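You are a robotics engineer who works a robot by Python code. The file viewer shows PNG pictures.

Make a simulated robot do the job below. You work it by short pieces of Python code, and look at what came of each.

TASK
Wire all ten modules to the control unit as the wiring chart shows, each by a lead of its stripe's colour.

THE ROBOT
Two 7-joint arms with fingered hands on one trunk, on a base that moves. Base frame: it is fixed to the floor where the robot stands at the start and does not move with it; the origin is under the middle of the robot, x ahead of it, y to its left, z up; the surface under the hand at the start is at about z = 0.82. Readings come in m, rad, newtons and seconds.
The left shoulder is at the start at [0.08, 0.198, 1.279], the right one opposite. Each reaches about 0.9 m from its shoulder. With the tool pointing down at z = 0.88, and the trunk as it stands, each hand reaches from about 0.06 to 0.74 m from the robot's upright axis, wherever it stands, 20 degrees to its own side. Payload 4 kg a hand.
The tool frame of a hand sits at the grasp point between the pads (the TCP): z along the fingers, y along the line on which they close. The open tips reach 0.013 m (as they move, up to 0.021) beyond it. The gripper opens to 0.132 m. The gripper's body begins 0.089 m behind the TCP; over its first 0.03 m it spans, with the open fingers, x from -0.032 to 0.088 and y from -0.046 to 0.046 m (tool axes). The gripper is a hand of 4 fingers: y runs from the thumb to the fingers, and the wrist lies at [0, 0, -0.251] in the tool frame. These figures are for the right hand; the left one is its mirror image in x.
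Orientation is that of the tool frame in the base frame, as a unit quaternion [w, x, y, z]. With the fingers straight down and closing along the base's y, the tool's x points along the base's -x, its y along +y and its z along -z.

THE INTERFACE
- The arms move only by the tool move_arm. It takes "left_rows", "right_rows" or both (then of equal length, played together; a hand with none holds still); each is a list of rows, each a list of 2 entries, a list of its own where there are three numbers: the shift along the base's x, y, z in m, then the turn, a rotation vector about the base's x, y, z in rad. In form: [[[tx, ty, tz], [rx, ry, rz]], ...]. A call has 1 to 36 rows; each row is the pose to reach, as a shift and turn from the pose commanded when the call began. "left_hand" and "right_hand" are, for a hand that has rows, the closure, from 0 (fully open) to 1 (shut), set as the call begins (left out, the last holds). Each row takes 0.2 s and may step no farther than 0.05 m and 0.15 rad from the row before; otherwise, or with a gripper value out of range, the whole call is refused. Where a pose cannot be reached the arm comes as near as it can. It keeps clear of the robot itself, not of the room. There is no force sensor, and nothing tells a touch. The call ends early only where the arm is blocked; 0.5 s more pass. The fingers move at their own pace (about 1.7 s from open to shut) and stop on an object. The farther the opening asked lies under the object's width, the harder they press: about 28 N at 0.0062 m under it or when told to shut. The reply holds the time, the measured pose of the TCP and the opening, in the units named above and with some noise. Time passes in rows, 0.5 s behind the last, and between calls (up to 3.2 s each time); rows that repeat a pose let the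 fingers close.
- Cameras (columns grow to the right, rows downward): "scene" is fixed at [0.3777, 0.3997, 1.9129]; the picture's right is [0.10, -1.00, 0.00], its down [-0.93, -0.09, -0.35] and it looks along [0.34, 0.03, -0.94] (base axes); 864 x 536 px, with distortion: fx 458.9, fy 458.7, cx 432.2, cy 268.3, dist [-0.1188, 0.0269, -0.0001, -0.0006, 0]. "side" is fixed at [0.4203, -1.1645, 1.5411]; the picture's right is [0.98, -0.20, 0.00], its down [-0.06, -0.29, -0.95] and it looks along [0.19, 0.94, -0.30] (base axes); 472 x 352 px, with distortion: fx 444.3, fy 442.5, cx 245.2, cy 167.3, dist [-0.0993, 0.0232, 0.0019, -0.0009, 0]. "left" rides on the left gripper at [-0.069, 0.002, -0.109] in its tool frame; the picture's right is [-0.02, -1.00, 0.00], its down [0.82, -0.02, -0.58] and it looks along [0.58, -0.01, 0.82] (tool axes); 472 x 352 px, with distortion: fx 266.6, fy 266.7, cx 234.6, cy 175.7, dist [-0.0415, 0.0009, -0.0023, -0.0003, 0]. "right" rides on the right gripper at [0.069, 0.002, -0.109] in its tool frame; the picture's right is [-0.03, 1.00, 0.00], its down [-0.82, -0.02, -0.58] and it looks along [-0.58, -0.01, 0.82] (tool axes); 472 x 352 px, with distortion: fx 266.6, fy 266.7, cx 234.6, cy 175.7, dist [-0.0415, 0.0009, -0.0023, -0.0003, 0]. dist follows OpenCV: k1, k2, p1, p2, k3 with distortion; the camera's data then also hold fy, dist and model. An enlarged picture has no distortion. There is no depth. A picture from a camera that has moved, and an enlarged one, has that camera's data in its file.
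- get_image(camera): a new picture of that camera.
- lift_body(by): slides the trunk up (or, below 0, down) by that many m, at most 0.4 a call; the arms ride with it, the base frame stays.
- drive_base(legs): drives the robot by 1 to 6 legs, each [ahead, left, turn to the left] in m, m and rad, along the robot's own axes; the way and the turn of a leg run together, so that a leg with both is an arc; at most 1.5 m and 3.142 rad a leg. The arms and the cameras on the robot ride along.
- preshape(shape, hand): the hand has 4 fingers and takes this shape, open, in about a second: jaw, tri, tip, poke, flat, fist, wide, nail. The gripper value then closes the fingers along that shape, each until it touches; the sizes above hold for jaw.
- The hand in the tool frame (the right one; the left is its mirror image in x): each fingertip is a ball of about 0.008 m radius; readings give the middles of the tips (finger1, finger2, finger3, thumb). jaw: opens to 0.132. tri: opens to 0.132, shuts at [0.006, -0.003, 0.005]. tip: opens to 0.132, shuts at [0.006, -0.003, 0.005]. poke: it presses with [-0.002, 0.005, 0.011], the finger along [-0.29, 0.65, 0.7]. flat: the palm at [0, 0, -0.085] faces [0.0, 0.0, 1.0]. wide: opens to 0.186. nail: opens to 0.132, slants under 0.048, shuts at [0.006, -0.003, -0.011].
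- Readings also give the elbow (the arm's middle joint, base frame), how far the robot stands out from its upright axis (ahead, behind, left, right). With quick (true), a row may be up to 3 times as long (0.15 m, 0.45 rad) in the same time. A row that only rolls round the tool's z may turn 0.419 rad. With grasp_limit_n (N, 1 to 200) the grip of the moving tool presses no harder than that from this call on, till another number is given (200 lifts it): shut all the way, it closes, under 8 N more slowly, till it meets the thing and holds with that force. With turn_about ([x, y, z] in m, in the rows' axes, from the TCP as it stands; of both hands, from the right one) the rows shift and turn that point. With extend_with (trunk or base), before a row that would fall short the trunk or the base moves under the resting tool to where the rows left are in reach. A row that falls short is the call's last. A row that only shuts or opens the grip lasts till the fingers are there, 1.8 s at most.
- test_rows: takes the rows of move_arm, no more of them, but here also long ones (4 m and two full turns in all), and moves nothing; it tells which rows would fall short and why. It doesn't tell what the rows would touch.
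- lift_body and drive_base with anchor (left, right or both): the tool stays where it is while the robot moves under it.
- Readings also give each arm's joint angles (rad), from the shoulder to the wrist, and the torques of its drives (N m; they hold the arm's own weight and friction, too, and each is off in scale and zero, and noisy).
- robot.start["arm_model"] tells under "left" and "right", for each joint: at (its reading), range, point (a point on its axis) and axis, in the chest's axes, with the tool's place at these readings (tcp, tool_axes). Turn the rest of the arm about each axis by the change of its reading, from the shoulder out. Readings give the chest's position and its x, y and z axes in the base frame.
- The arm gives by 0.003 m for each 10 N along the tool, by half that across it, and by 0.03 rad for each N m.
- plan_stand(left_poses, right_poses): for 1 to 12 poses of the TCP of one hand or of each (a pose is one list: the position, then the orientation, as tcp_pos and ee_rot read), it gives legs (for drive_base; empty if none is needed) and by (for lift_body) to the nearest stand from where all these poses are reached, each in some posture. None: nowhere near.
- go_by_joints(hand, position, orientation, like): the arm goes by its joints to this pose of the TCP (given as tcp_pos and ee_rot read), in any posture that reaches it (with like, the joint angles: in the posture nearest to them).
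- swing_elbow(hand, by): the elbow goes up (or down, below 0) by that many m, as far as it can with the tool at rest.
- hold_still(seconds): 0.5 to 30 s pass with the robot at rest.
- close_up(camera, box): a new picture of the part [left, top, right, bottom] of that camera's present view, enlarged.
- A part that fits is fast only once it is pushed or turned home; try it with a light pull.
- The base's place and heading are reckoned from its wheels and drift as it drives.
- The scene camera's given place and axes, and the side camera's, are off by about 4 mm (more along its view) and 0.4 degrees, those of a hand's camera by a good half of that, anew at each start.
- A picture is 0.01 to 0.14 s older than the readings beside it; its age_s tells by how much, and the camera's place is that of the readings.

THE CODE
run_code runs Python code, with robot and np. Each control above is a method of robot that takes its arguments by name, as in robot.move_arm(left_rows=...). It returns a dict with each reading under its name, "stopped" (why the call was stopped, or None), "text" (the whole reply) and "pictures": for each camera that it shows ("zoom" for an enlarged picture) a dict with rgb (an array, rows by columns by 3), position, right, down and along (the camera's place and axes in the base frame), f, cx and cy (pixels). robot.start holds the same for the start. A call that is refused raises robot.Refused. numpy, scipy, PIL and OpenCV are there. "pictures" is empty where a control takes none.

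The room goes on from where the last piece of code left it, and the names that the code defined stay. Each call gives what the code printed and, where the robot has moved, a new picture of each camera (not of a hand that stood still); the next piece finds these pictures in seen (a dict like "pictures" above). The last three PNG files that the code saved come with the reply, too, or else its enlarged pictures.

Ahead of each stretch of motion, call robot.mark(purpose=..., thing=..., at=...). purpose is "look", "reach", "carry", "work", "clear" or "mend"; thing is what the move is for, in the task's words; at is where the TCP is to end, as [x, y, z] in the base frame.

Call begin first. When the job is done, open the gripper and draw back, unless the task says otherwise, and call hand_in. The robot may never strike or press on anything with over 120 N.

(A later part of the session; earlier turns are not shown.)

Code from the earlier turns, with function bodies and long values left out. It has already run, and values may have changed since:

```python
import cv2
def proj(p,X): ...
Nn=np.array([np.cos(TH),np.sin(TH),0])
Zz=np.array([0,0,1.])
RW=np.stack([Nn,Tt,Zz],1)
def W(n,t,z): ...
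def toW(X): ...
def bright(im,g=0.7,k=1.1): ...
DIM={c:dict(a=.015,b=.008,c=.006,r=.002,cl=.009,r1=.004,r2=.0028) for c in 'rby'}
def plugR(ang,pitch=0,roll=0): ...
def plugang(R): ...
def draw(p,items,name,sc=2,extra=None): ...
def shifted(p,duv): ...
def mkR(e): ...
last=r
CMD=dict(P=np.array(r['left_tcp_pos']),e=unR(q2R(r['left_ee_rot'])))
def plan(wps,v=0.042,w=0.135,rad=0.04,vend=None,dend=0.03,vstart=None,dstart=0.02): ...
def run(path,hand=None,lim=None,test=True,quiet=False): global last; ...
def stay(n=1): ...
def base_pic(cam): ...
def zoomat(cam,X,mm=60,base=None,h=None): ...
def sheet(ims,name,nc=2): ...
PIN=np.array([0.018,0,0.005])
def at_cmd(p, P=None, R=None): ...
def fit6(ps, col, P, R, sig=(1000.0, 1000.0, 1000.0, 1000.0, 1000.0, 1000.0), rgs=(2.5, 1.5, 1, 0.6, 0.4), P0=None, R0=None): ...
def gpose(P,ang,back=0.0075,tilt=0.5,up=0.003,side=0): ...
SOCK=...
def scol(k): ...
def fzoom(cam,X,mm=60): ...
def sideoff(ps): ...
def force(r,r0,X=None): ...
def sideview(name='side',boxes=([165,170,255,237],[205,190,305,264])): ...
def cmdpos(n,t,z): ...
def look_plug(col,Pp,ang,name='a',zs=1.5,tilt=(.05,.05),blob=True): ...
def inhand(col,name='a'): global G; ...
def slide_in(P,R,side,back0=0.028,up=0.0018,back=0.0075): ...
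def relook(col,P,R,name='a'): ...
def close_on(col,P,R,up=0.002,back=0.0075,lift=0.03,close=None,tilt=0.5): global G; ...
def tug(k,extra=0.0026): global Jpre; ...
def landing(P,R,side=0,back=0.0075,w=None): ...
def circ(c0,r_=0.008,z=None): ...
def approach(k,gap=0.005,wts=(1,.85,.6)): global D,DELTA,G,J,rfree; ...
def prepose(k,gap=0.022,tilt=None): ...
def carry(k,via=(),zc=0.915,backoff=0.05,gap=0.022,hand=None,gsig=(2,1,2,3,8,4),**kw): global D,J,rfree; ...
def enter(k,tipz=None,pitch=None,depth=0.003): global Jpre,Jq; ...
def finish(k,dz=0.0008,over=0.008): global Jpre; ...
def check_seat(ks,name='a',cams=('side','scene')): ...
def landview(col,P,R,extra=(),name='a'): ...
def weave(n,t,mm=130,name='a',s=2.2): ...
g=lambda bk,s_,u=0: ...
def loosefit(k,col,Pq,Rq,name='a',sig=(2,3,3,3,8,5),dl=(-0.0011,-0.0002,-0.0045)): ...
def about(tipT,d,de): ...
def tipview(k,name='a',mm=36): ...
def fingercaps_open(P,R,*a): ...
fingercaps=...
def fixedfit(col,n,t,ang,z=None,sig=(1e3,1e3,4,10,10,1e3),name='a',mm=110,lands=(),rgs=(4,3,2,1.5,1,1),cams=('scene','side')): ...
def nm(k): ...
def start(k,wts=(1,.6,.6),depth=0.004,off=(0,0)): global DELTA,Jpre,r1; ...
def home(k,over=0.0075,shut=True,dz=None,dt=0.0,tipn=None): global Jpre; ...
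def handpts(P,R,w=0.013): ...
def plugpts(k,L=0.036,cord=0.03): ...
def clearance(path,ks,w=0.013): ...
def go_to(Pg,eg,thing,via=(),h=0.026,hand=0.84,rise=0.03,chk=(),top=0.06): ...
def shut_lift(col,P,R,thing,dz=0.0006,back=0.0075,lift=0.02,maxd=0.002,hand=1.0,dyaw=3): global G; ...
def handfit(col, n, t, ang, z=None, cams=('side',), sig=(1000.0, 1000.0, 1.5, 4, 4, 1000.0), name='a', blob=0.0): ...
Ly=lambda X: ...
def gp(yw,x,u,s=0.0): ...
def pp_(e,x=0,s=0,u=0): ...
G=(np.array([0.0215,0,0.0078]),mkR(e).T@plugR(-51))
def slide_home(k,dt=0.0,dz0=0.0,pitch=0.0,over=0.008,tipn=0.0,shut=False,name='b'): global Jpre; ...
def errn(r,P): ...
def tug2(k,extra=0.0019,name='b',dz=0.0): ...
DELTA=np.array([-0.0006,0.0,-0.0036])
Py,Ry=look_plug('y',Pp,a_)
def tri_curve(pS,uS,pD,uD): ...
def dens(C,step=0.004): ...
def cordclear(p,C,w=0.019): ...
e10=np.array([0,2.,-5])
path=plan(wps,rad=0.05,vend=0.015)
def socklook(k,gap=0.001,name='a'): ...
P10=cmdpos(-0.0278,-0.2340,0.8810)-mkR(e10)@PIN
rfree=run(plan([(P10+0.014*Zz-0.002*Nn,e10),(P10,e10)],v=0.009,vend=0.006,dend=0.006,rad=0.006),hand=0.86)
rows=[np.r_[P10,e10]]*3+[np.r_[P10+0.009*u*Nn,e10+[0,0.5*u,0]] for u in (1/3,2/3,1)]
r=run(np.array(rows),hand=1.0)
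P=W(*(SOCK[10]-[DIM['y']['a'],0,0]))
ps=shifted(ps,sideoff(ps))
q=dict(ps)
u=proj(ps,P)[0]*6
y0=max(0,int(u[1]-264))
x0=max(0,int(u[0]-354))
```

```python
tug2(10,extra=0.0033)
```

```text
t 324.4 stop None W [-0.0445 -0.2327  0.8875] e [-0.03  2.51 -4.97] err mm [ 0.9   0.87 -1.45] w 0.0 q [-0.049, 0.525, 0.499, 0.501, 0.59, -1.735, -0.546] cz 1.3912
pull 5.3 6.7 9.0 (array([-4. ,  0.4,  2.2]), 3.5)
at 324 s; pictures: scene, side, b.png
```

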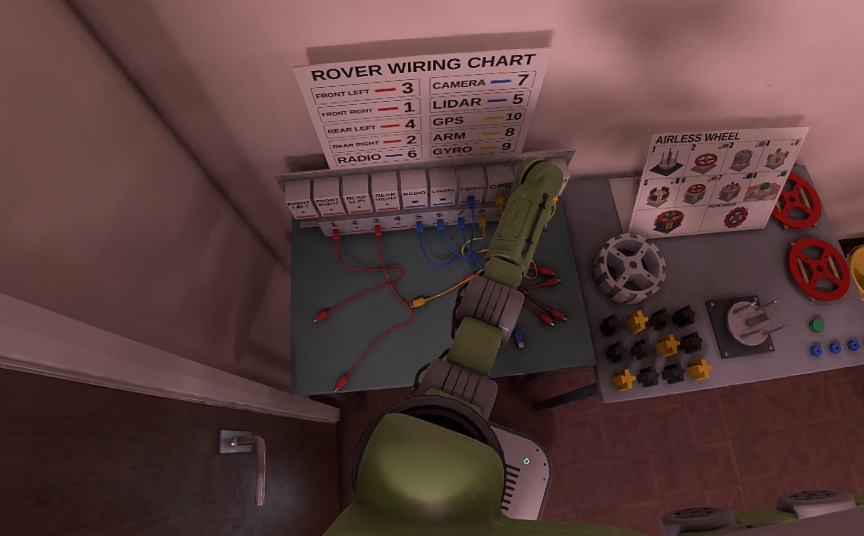

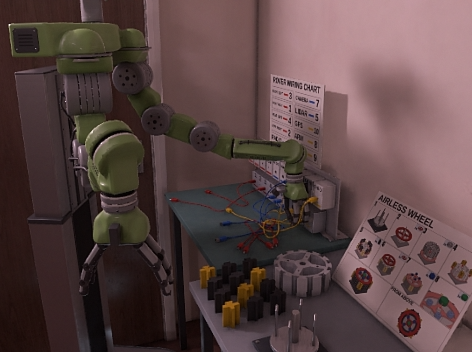

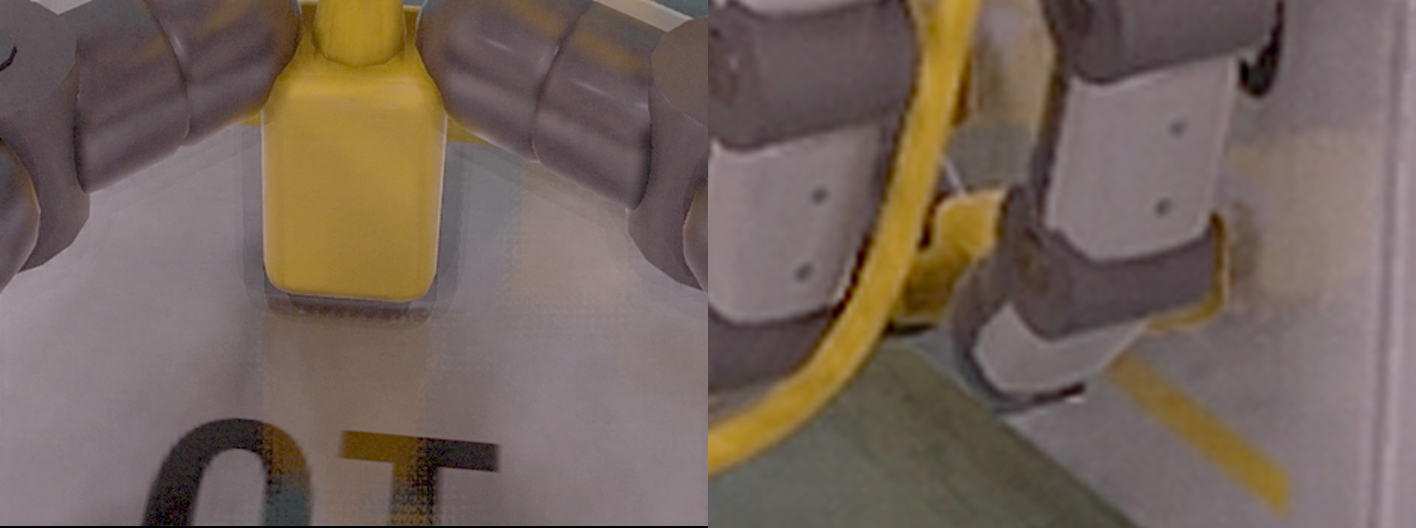

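```python
print(toW(Py+RW@DELTA),plugang(Ry));Pf,Rf=fixedfit('y',*toW(Py+RW@DELTA)[:2],105.3,lands=[(0.007,0)])
```

```text
[-0.1929  0.0436  0.8424] [105.3134   0.0065  -0.    ]
[-0.1967  0.0452  0.8429] [106.3   1.6   2.6] {'med': 0.22, 'n': 145, 'sd': [0.09, 0.15, 0.2, 1.92, 1.24, 0.55]}
at 324 s; pictures: a.png
```

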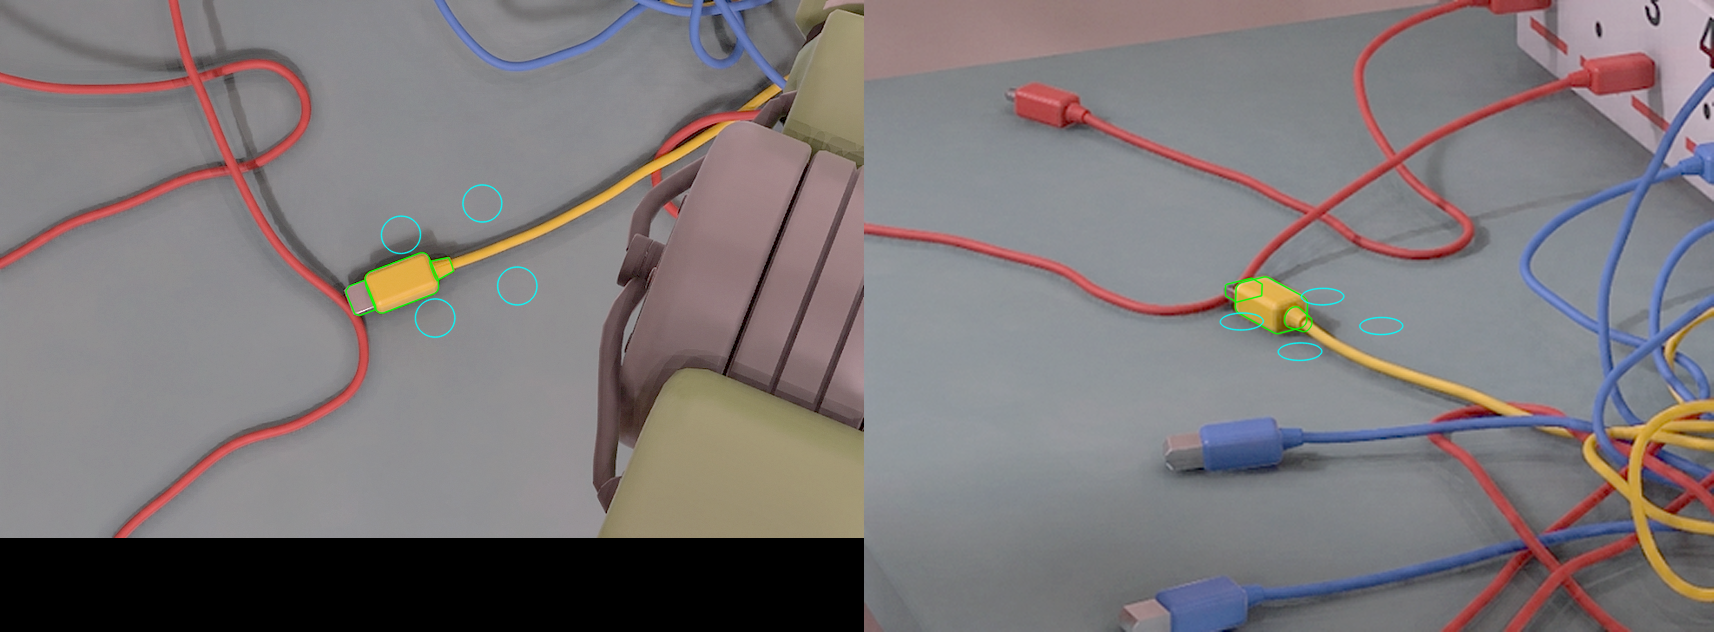

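```python
Pg,eg=gpose(Py,105.3,back=0.007,up=0.001);print(toW(Pg))
c=toW(CMD['P']);e0=CMD['e'].copy()
p1=np.r_[stay(2),plan([(CMD['P']+0.016*Zz-0.004*Nn,e0),(W(-0.066,-0.227,0.955),np.array([0,2,-3.])),(W(-0.125,-0.222,0.975),np.array([4,2,-2.])),(W(-0.185,-0.13,0.975),np.array([45,2,0.])),(Pg+0.075*Zz,eg),(Pg+0.016*Zz,eg)],rad=0.05,vstart=0.012,dstart=0.012,vend=0.014)]
print(len(p1),clearance(p1,['GPS','GYRO','LIDAR',9],0.0165))
robot.mark(purpose='clear',thing='the yellow plug in port 10',at=W(-0.125,-0.222,0.975).tolist())
robot.mark(purpose='reach',thing='free end of the yellow lead from port 8',at=Pg.tolist())
r=run(p1,hand=0.87);check_seat([10,'GYRO','GPS'],'b');Py2,Ry2=look_plug('y',Py,105.3,blob=False)
```

```text
[-0.1857  0.0195  0.8518]
25 {'GPS': (np.float64(6.4), 6), 'GYRO': (np.float64(4.9), 5), 'LIDAR': (np.float64(59.9), 14), 9: (np.float64(3.4), 0)}
t 330.5 stop None W [-0.1858  0.0217  0.8692] e [105.27   0.63  -0.15] err mm [-0.07  2.22  1.35] w 0.0182 q [0.353, -0.59, 1.358, 0.799, 0.606, -1.908, 0.977] cz 1.392
10 front gap mm -0.16 t,z [0.1 0.3] [ 0.4 -0.4 -0.7] 0.19 160 0.11
GYRO front gap mm 0.3 t,z [-0.  -1.2] [ 0.2  4.5 -0.7] 0.24 168 0.1
GPS front gap mm -0.15 t,z [-0.1 -0.2] [-0.1  0.4 -1.1] 0.21 172 0.1
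plug [-0.1933  0.0438  0.8461] [105.11   0.01  -0.  ] {'med': 0.56, 'n': 134, 'sd': [0.07, 0.21, 0.27, 0.05, 0.05, 0.14]}
at 331 s; pictures: scene, left, side, b.png, a.png
```

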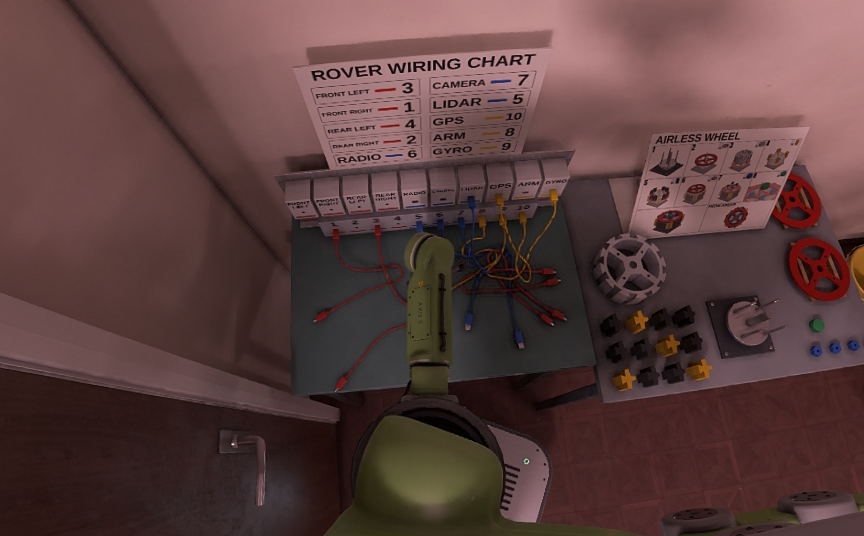

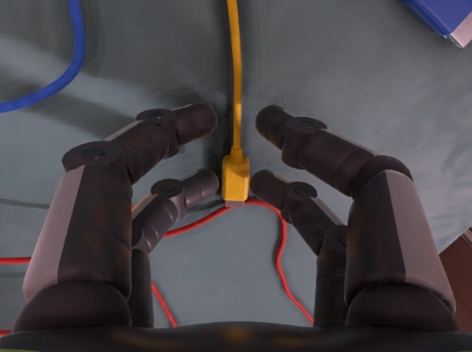

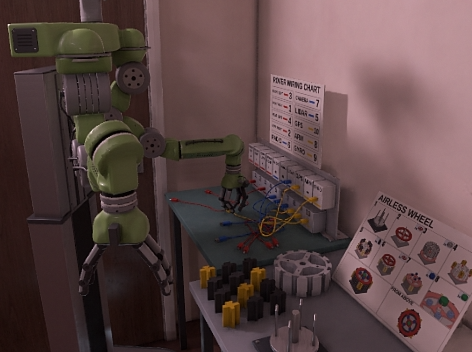

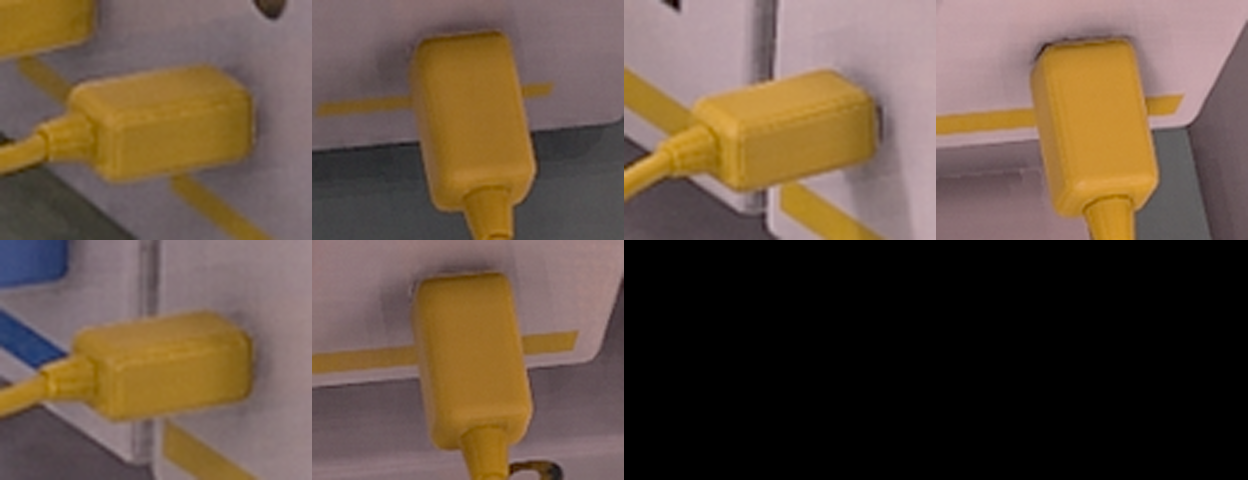

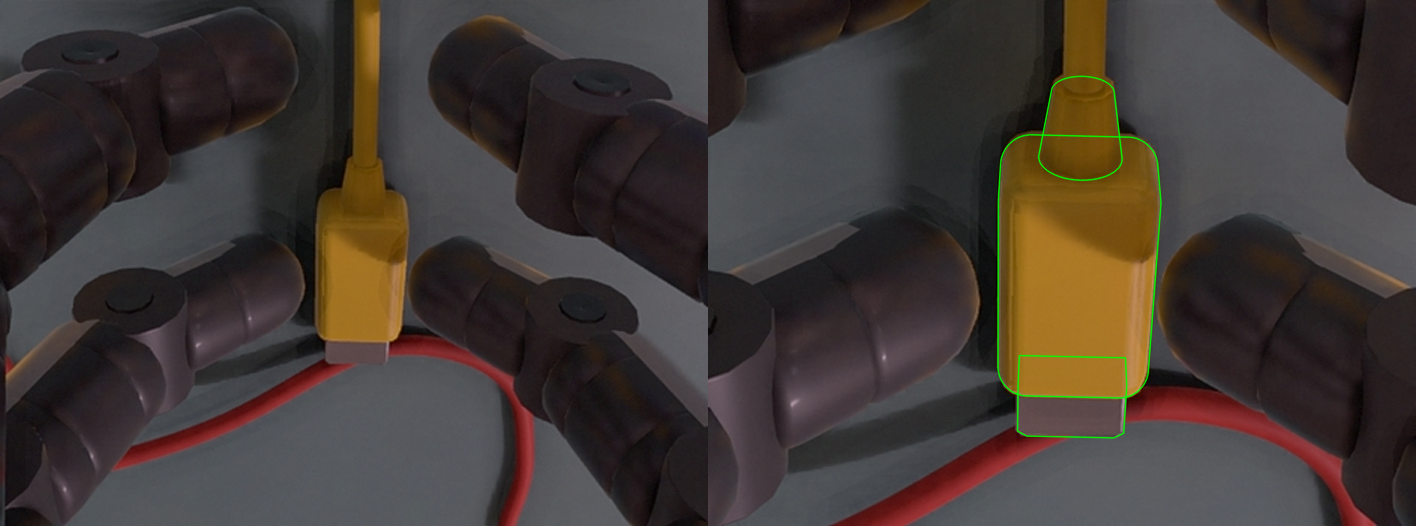

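```python
Py,Ry=Py2,Ry2;Pg,eg=gpose(Py,105.2,back=0.0062,up=0.001)
robot.mark(purpose='reach',thing='free end of the yellow lead from port 8',at=Pg.tolist())
run(plan([(Pg,eg)],v=0.008,vend=0.005,dend=0.006),hand=0.845);Py,Ry=relook('y',Py,Ry)
```

```text
t 331.6 stop None W [-0.1869  0.0211  0.8545] e [105.27   0.53  -0.21] err mm [0.05 0.64 2.51] w 0.0216 q [0.351, -0.572, 1.319, 0.791, 0.583, -1.862, 0.958] cz 1.3921
pinch in plug [-7.59 -0.43  3.61] [-0.1941  0.0452  0.8438] [104.9   1.8   0. ] {'med': 0.35, 'n': 136, 'sd': [0.07, 0.22, 0.29, 0.27, 0.64, 0.14]}
at 332 s; pictures: scene, left, side, a.png
```

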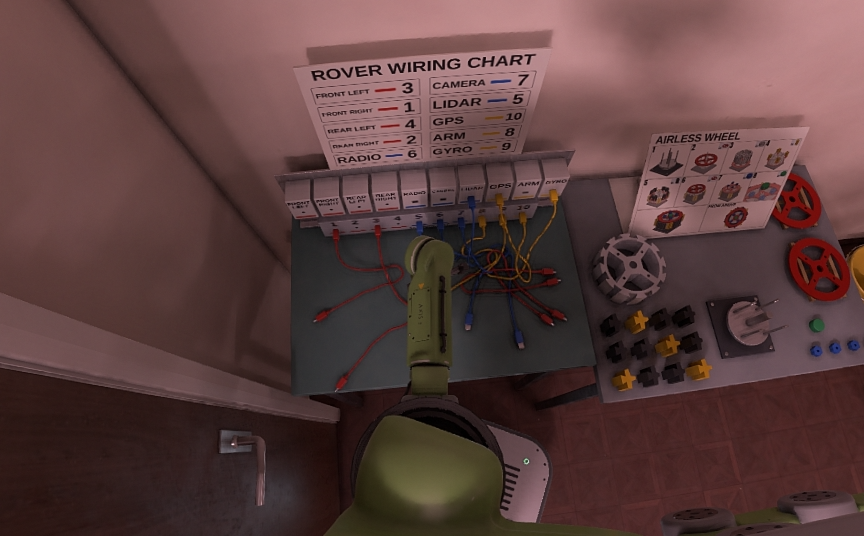

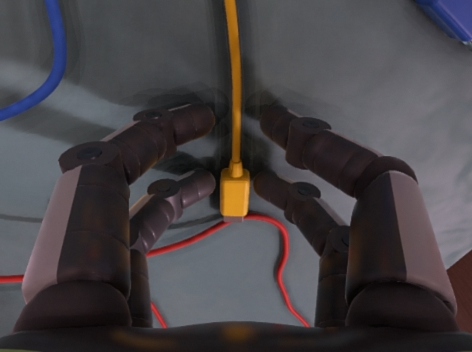

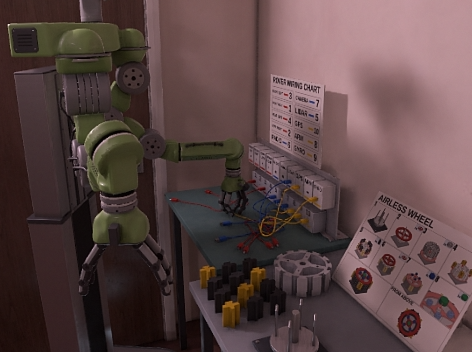

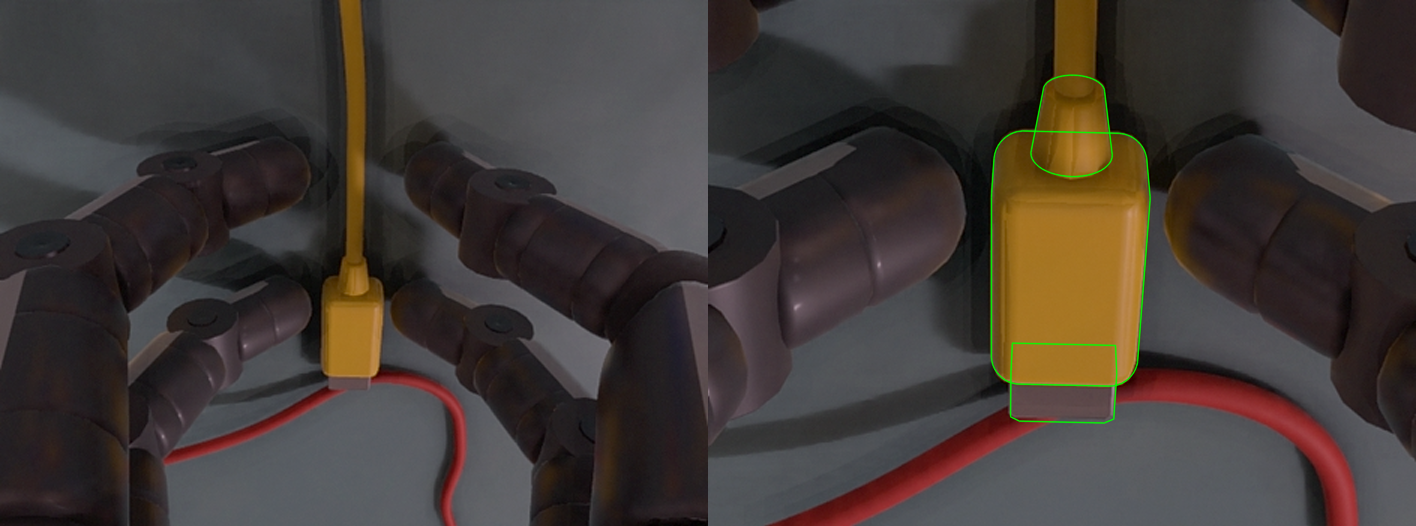

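```python
def grip_lift(col,P,R,thing,dz=0.0004,back=0.0072,lift=0.022,hand=0.965,wait=5,maxd=0.002,dyaw=3):
    global G
    a=plugang(R)[0];e=CMD['e'].copy();e[0]+=np.clip((a-e[0]+180)%360-180,-dyaw,dyaw)
    Pg,_=gpose(P,e[0],back=back,tilt=e[1]);d=Pg-CMD['P'];d[2]=0;d*=min(1,maxd/(np.linalg.norm(d)+1e-9));Pd=CMD['P']+d+dz*Zz
    G=((mkR(e).T@(P-Pd))*[1,0,1]-[0,0,0.001],mkR(e).T@plugR(e[0]))
    robot.mark(purpose='carry',thing=thing,at=(Pd+lift*Zz).tolist())
    r=run(np.r_[np.tile(np.r_[Pd,e],(wait,1)),[np.r_[Pd+lift*u*Zz,e] for u in (0.2,0.65,1)]],hand=hand);inhand(col)
grip_lift('y',Py,Ry,'yellow plug to module ARM')
```

```text
t 333.7 stop None W [-0.1888  0.0211  0.8747] e [104.7    0.53  -0.21] err mm [-1.26  0.27  0.31] w 0.0104 q [0.353, -0.611, 1.382, 0.81, 0.613, -1.923, 0.977] cz 1.392
G [26.46  0.19  8.67] ypr [-0.74  3.09  0.24] {'med': 0.39, 'n': 79, 'sd': [0.13, 0.43, 0.58, 0.91, 1.26, 0.21]} [[-0.0178, 0.0032, 0.0009], [0.0177, 0.0127, 0.0035], [0.0184, -0.0124, 0.0035], [-0.0181, -0.0056, 0.0026]]
at 334 s; pictures: scene, left, side, a.png
```

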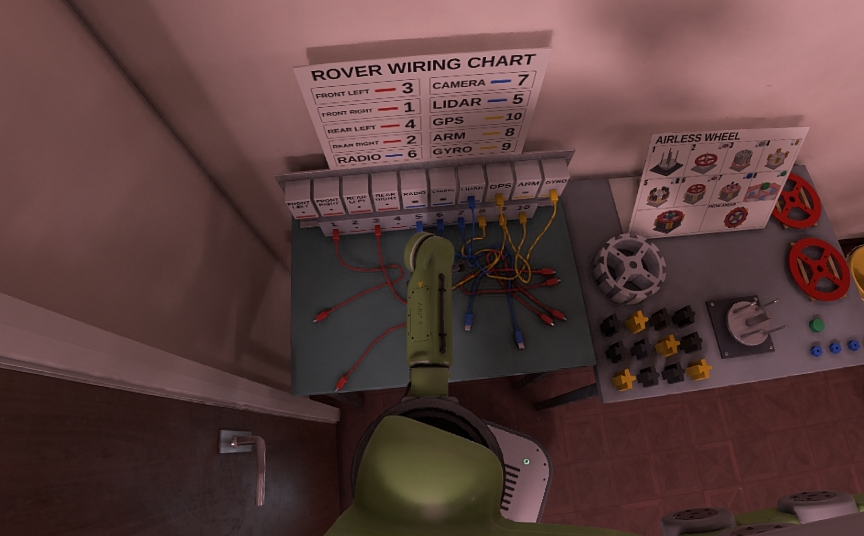

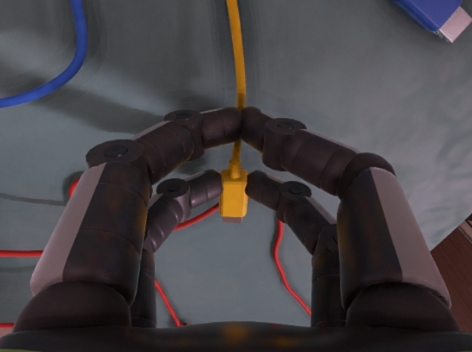

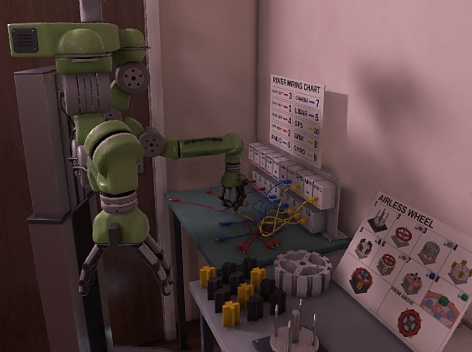

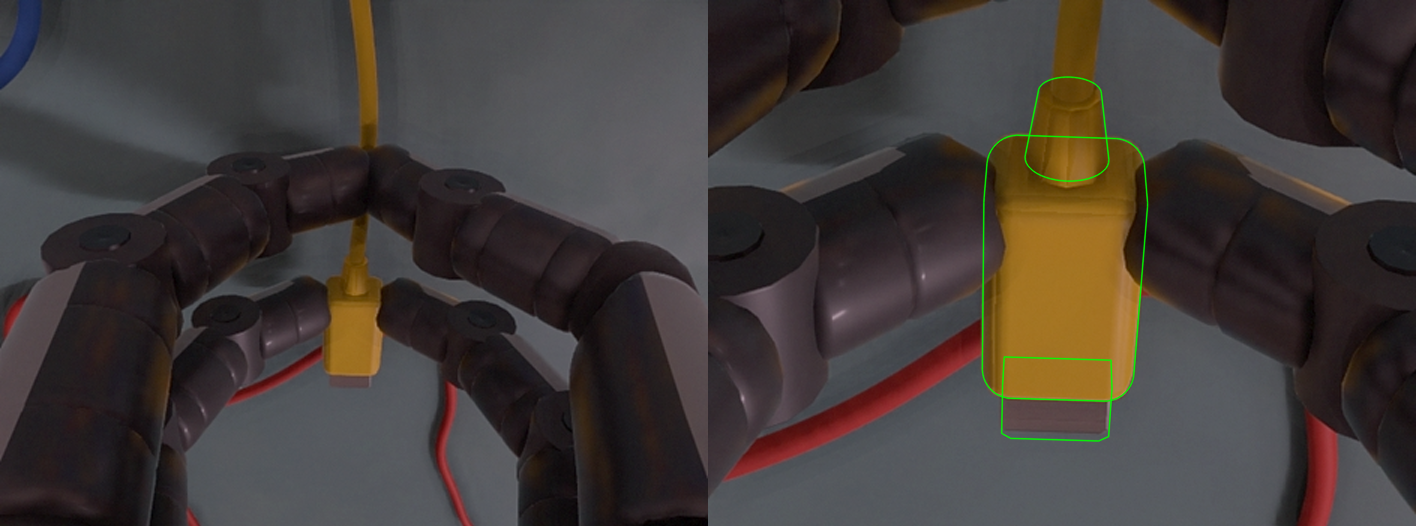

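```python
Pe,ee=prepose('ARM');print(toW(Pe),ee)
via=[(W(-0.185,0.005,0.925),np.array([95,0.5,0.])),(W(-0.175,-0.10,0.99),np.array([50,0,0.]))]
carry('ARM',via=via,zc=0.995,backoff=0.05,gsig=(1.5,.7,1,2,8,3),v=0.036);sideview('side',boxes=([235,160,330,231],[205,190,305,264]))
```

```text
[-0.07   -0.2241  0.9983] [ 0.7349 -1.     -0.2349]
20 rows
t 338.0 stop None W [-0.0706 -0.2229  0.9986] e [ 0.89 -1.05 -0.12] err mm [-0.58  1.22  0.3 ] w 0.0089 q [-0.077, 0.41, 0.913, 0.426, 0.787, -2.196, -0.251] cz 1.3918
[[-0.0178, 0.0032, 0.0009], [0.0181, 0.0129, 0.005], [0.0184, -0.0128, 0.0062], [-0.0184, -0.0068, 0.0035]]
tip-socket mm [-22.76   0.31   1.04] sd [0.21 0.14 0.26] plug ypr [-0.11  0.65  0.55] sd(r,p,y) [0.88 0.58 0.19]
  delta [-0.31  0.42 -3.55] drot [-0.07 -0.11  0.12] G [25.36  0.29  7.38] dG [-1.1   0.1  -1.29  0.63  1.06 -0.24] bias [-0.33  0.32 -0.01] res [(74, 0.46), (21, 0.23), (31, 0.22), (2, 0.11)]
at 338 s; pictures: scene, left, side, a.png, side.png
```

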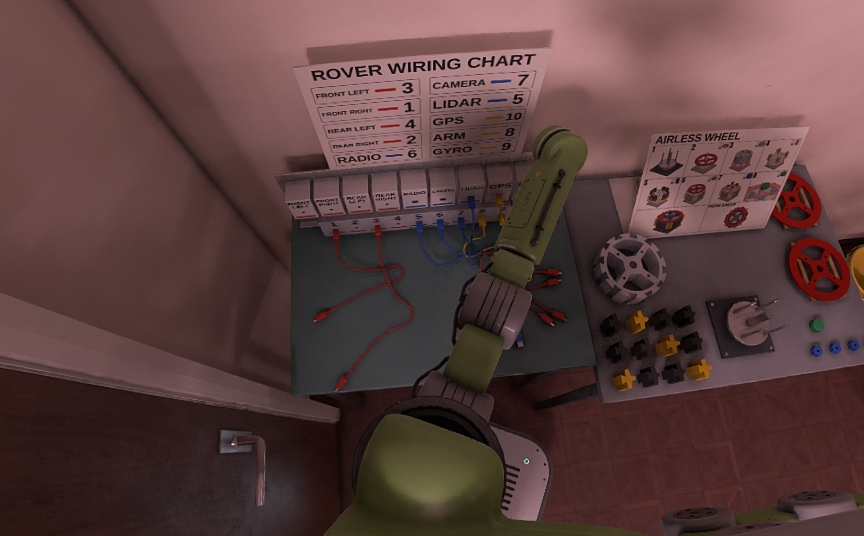

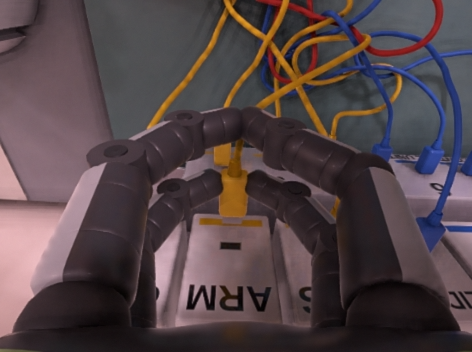

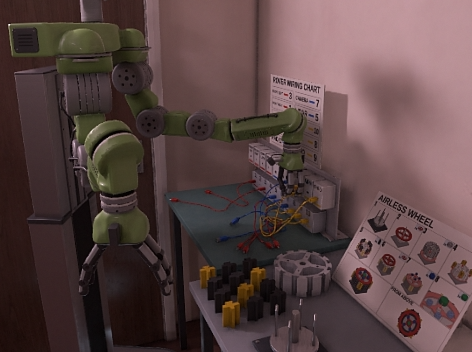

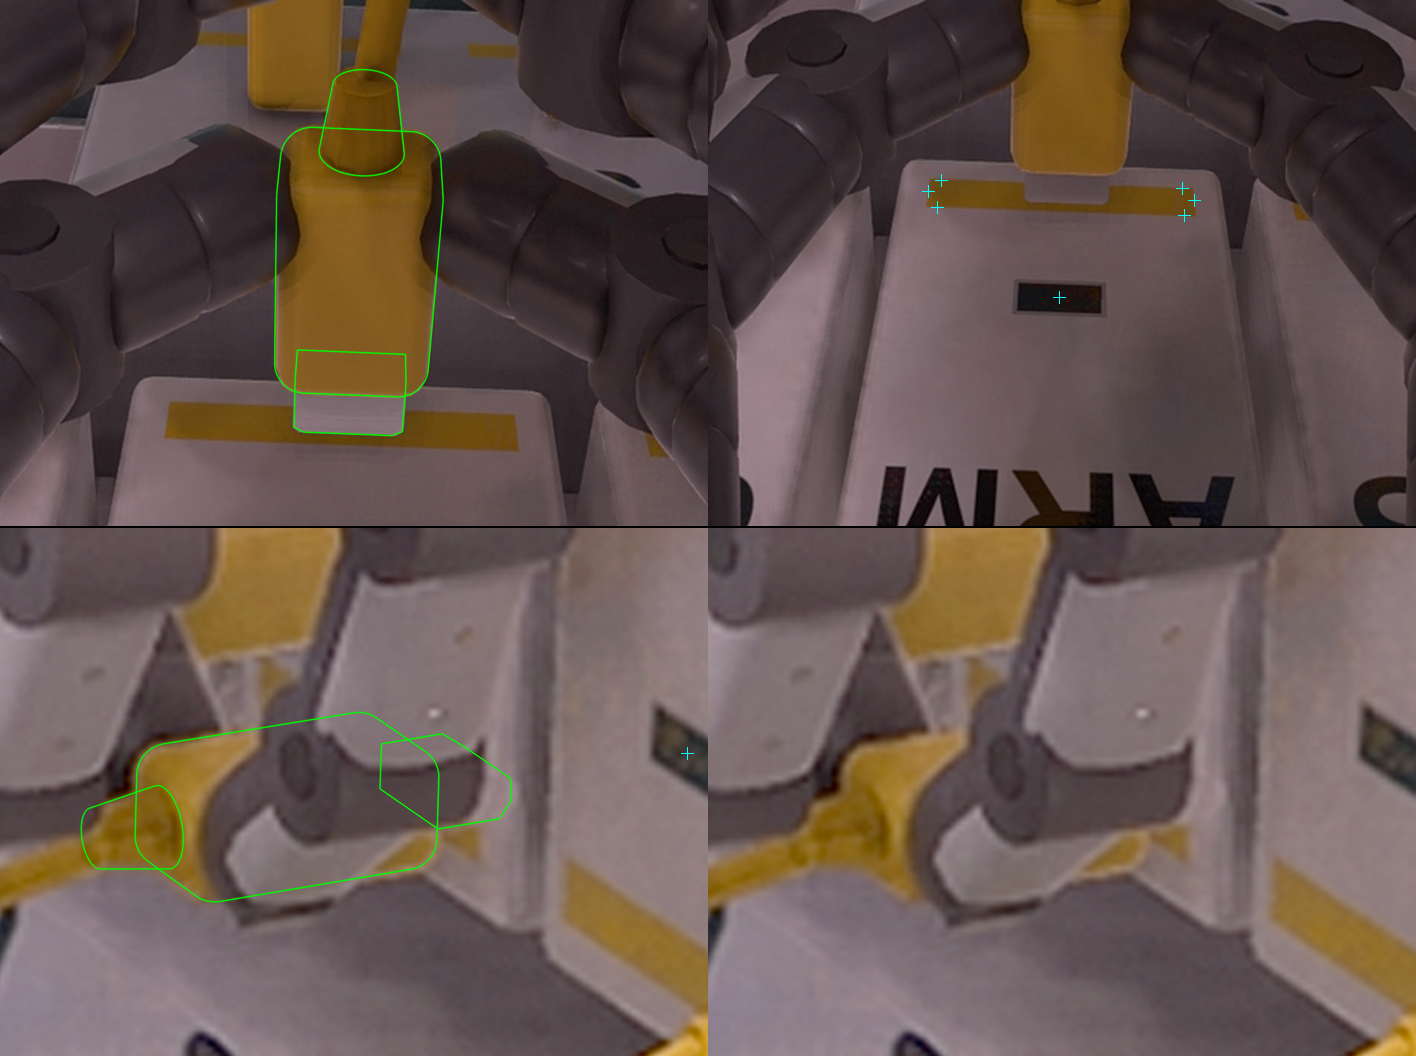

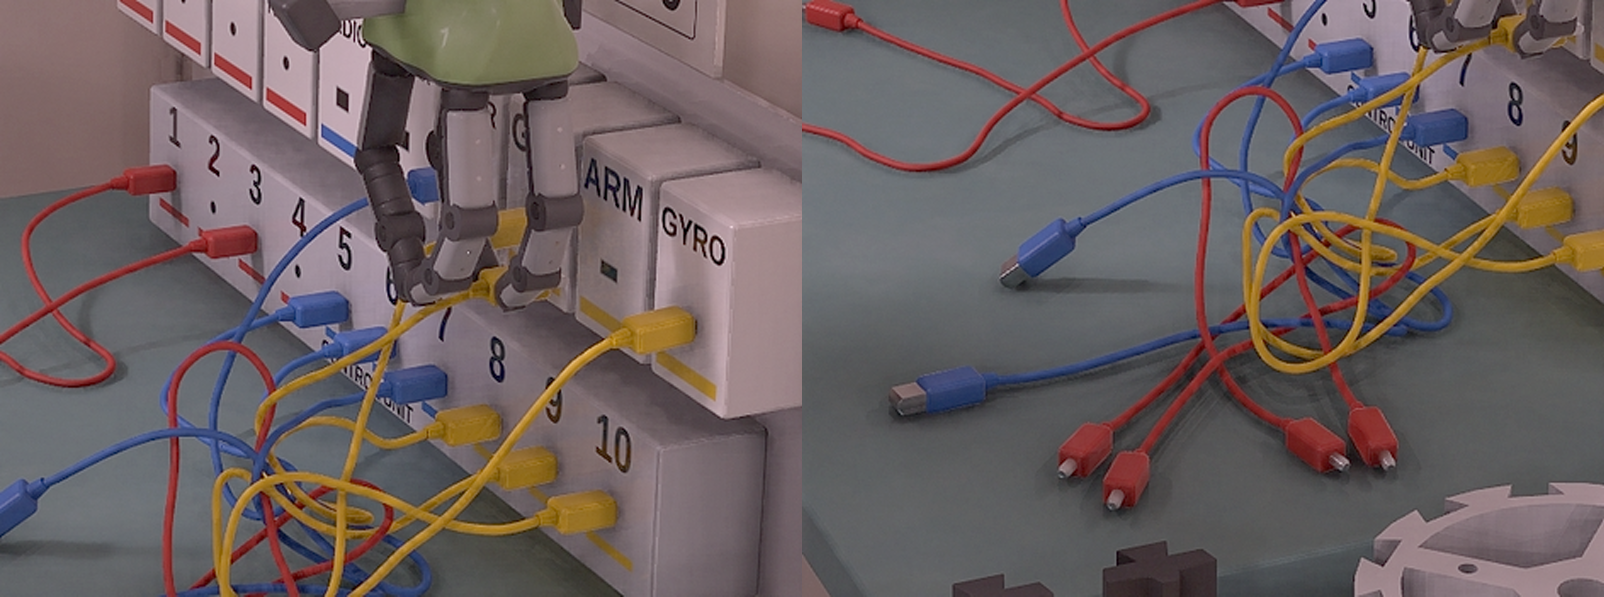

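```python
start('ARM',wts=(1,.0,.6),depth=0.004,off=(0,0.0005))
```

```text
t 339.8 stop None W [-0.0444 -0.2226  0.9979] e [ 0.77 -1.07 -0.35] err mm [-1.17  1.86  0.14] w 0.0089 q [-0.054, 0.562, 0.764, 0.379, 0.747, -2.128, -0.316] cz 1.392
start (array([ 4.9, -0.4, -0.4]), 4.5) [0.0032, 0.0129, -0.0128, -0.0068]
tip-socket mm [ 2.42 -0.06  0.35] sd [0.28 0.43 0.35] plug ypr [-0.02  1.31  0.41] sd(r,p,y) [0.71 0.62 0.19]
  delta [-1.47  0.41 -4.04] drot [-0.05  0.12  0.02] G [24.98  0.28  7.2 ] dG [-0.2  -0.01 -0.17  0.17 -0.89  0.09] bias [-0.49  0.24  0.03] res [(81, 0.7), (20, 0.26), (2, 0.28)]
at 340 s; pictures: scene, left, side, b.png, a.png
```

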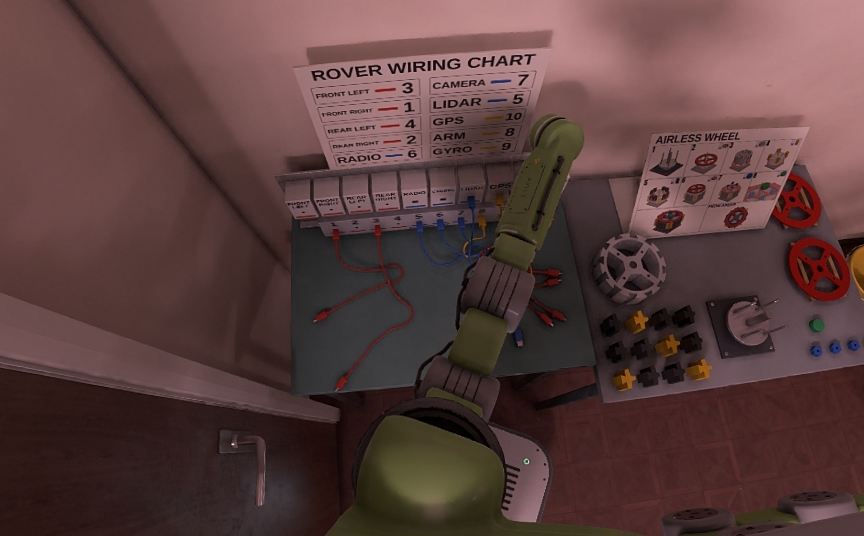

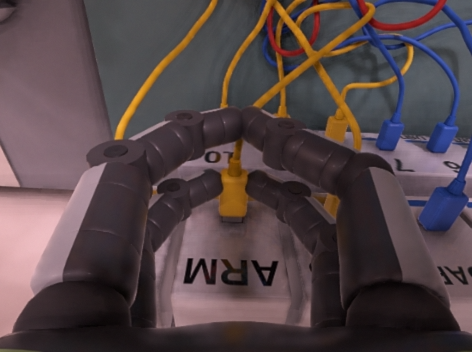

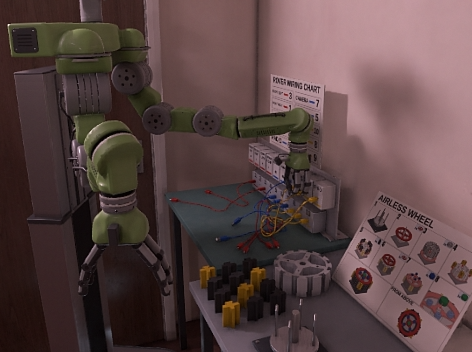

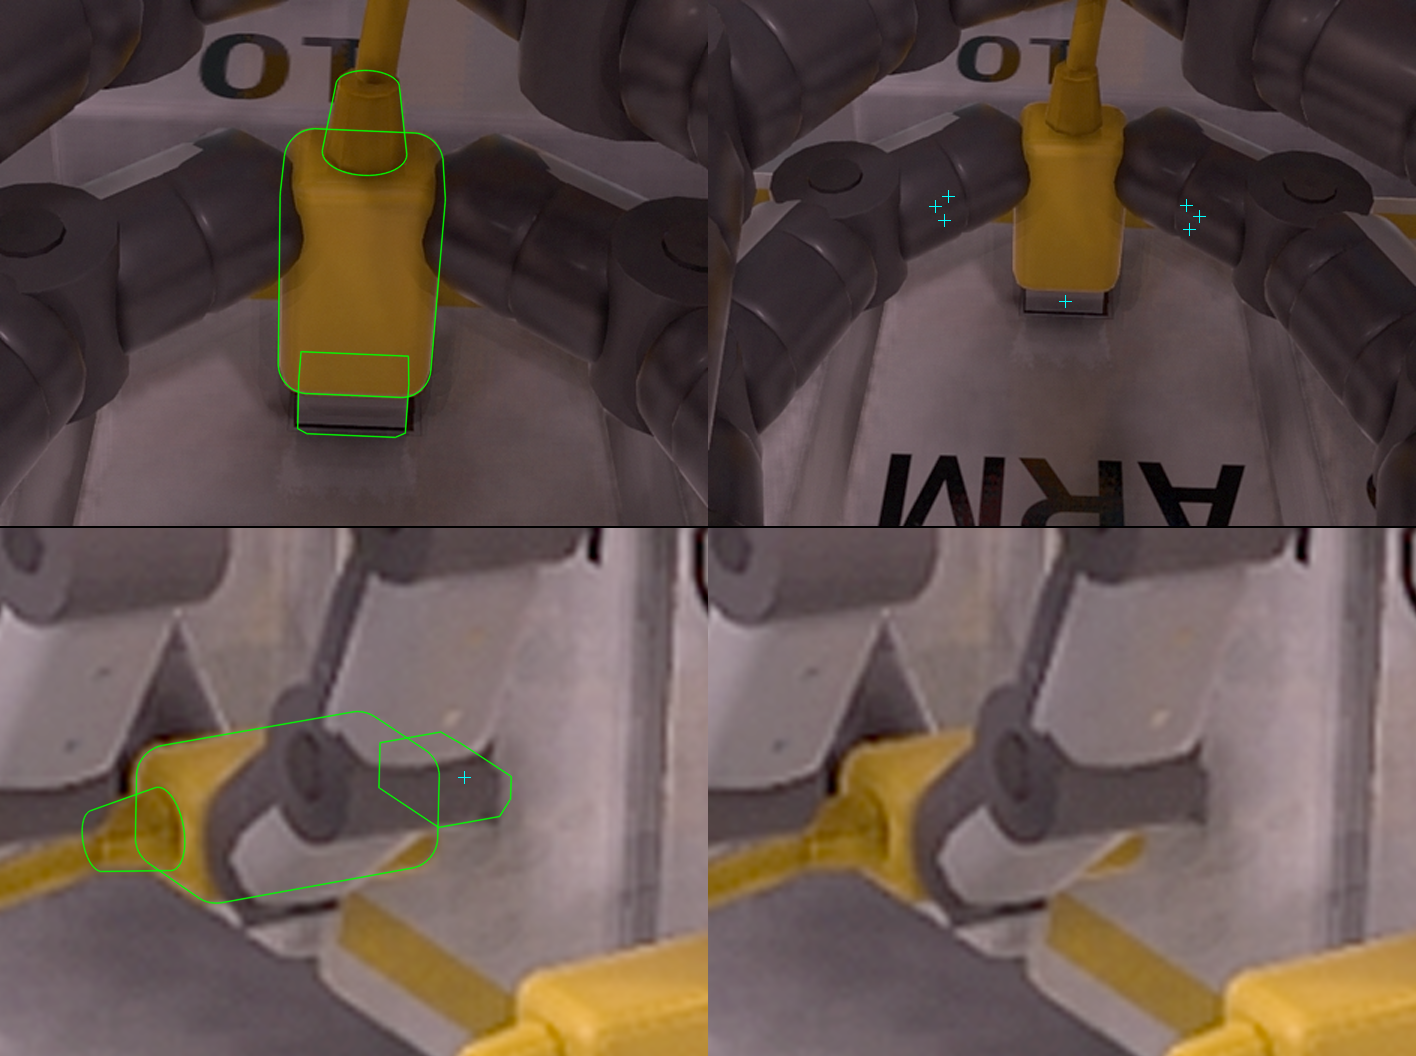

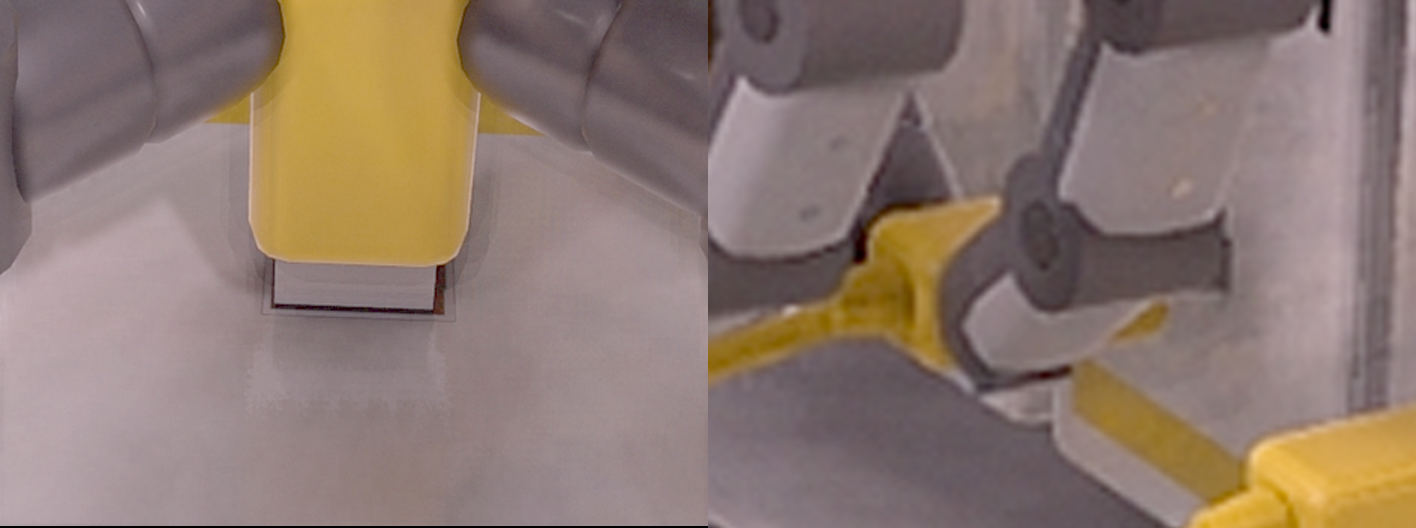

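```python
home('ARM',over=0.009,shut=False,dz=0.0,dt=0.0003)
```

```text
t 341.4 stop None W [-0.0362 -0.2238  0.9984] e [ 0.53 -0.73 -0.39] err mm [-7.07  0.33  0.64] w 0.0089 q [-0.044, 0.628, 0.689, 0.363, 0.728, -2.086, -0.356] cz 1.3925
dz 0.0 d 14.1 push (array([17.9, -1.6, -1.5]), 4.2) [0.0032, 0.0129, -0.0128, -0.0068]
tip-socket mm [9.69 0.31 0.57] sd [0.37 0.45 0.39] plug ypr [-0.07  1.75 -0.06] sd(r,p,y) [0.69 0.76 0.17]
  delta [-7.26  0.35 -4.32] drot [ 0.01  0.12 -0.06] G [23.85  0.11  7.1 ] dG [ 0.23 -0.17 -0.1  -0.08 -1.36 -0.01] bias [-0.59  0.3   0.  ] res [(80, 0.43), (16, 0.15)]
at 341 s; pictures: scene, left, side, a.png
```

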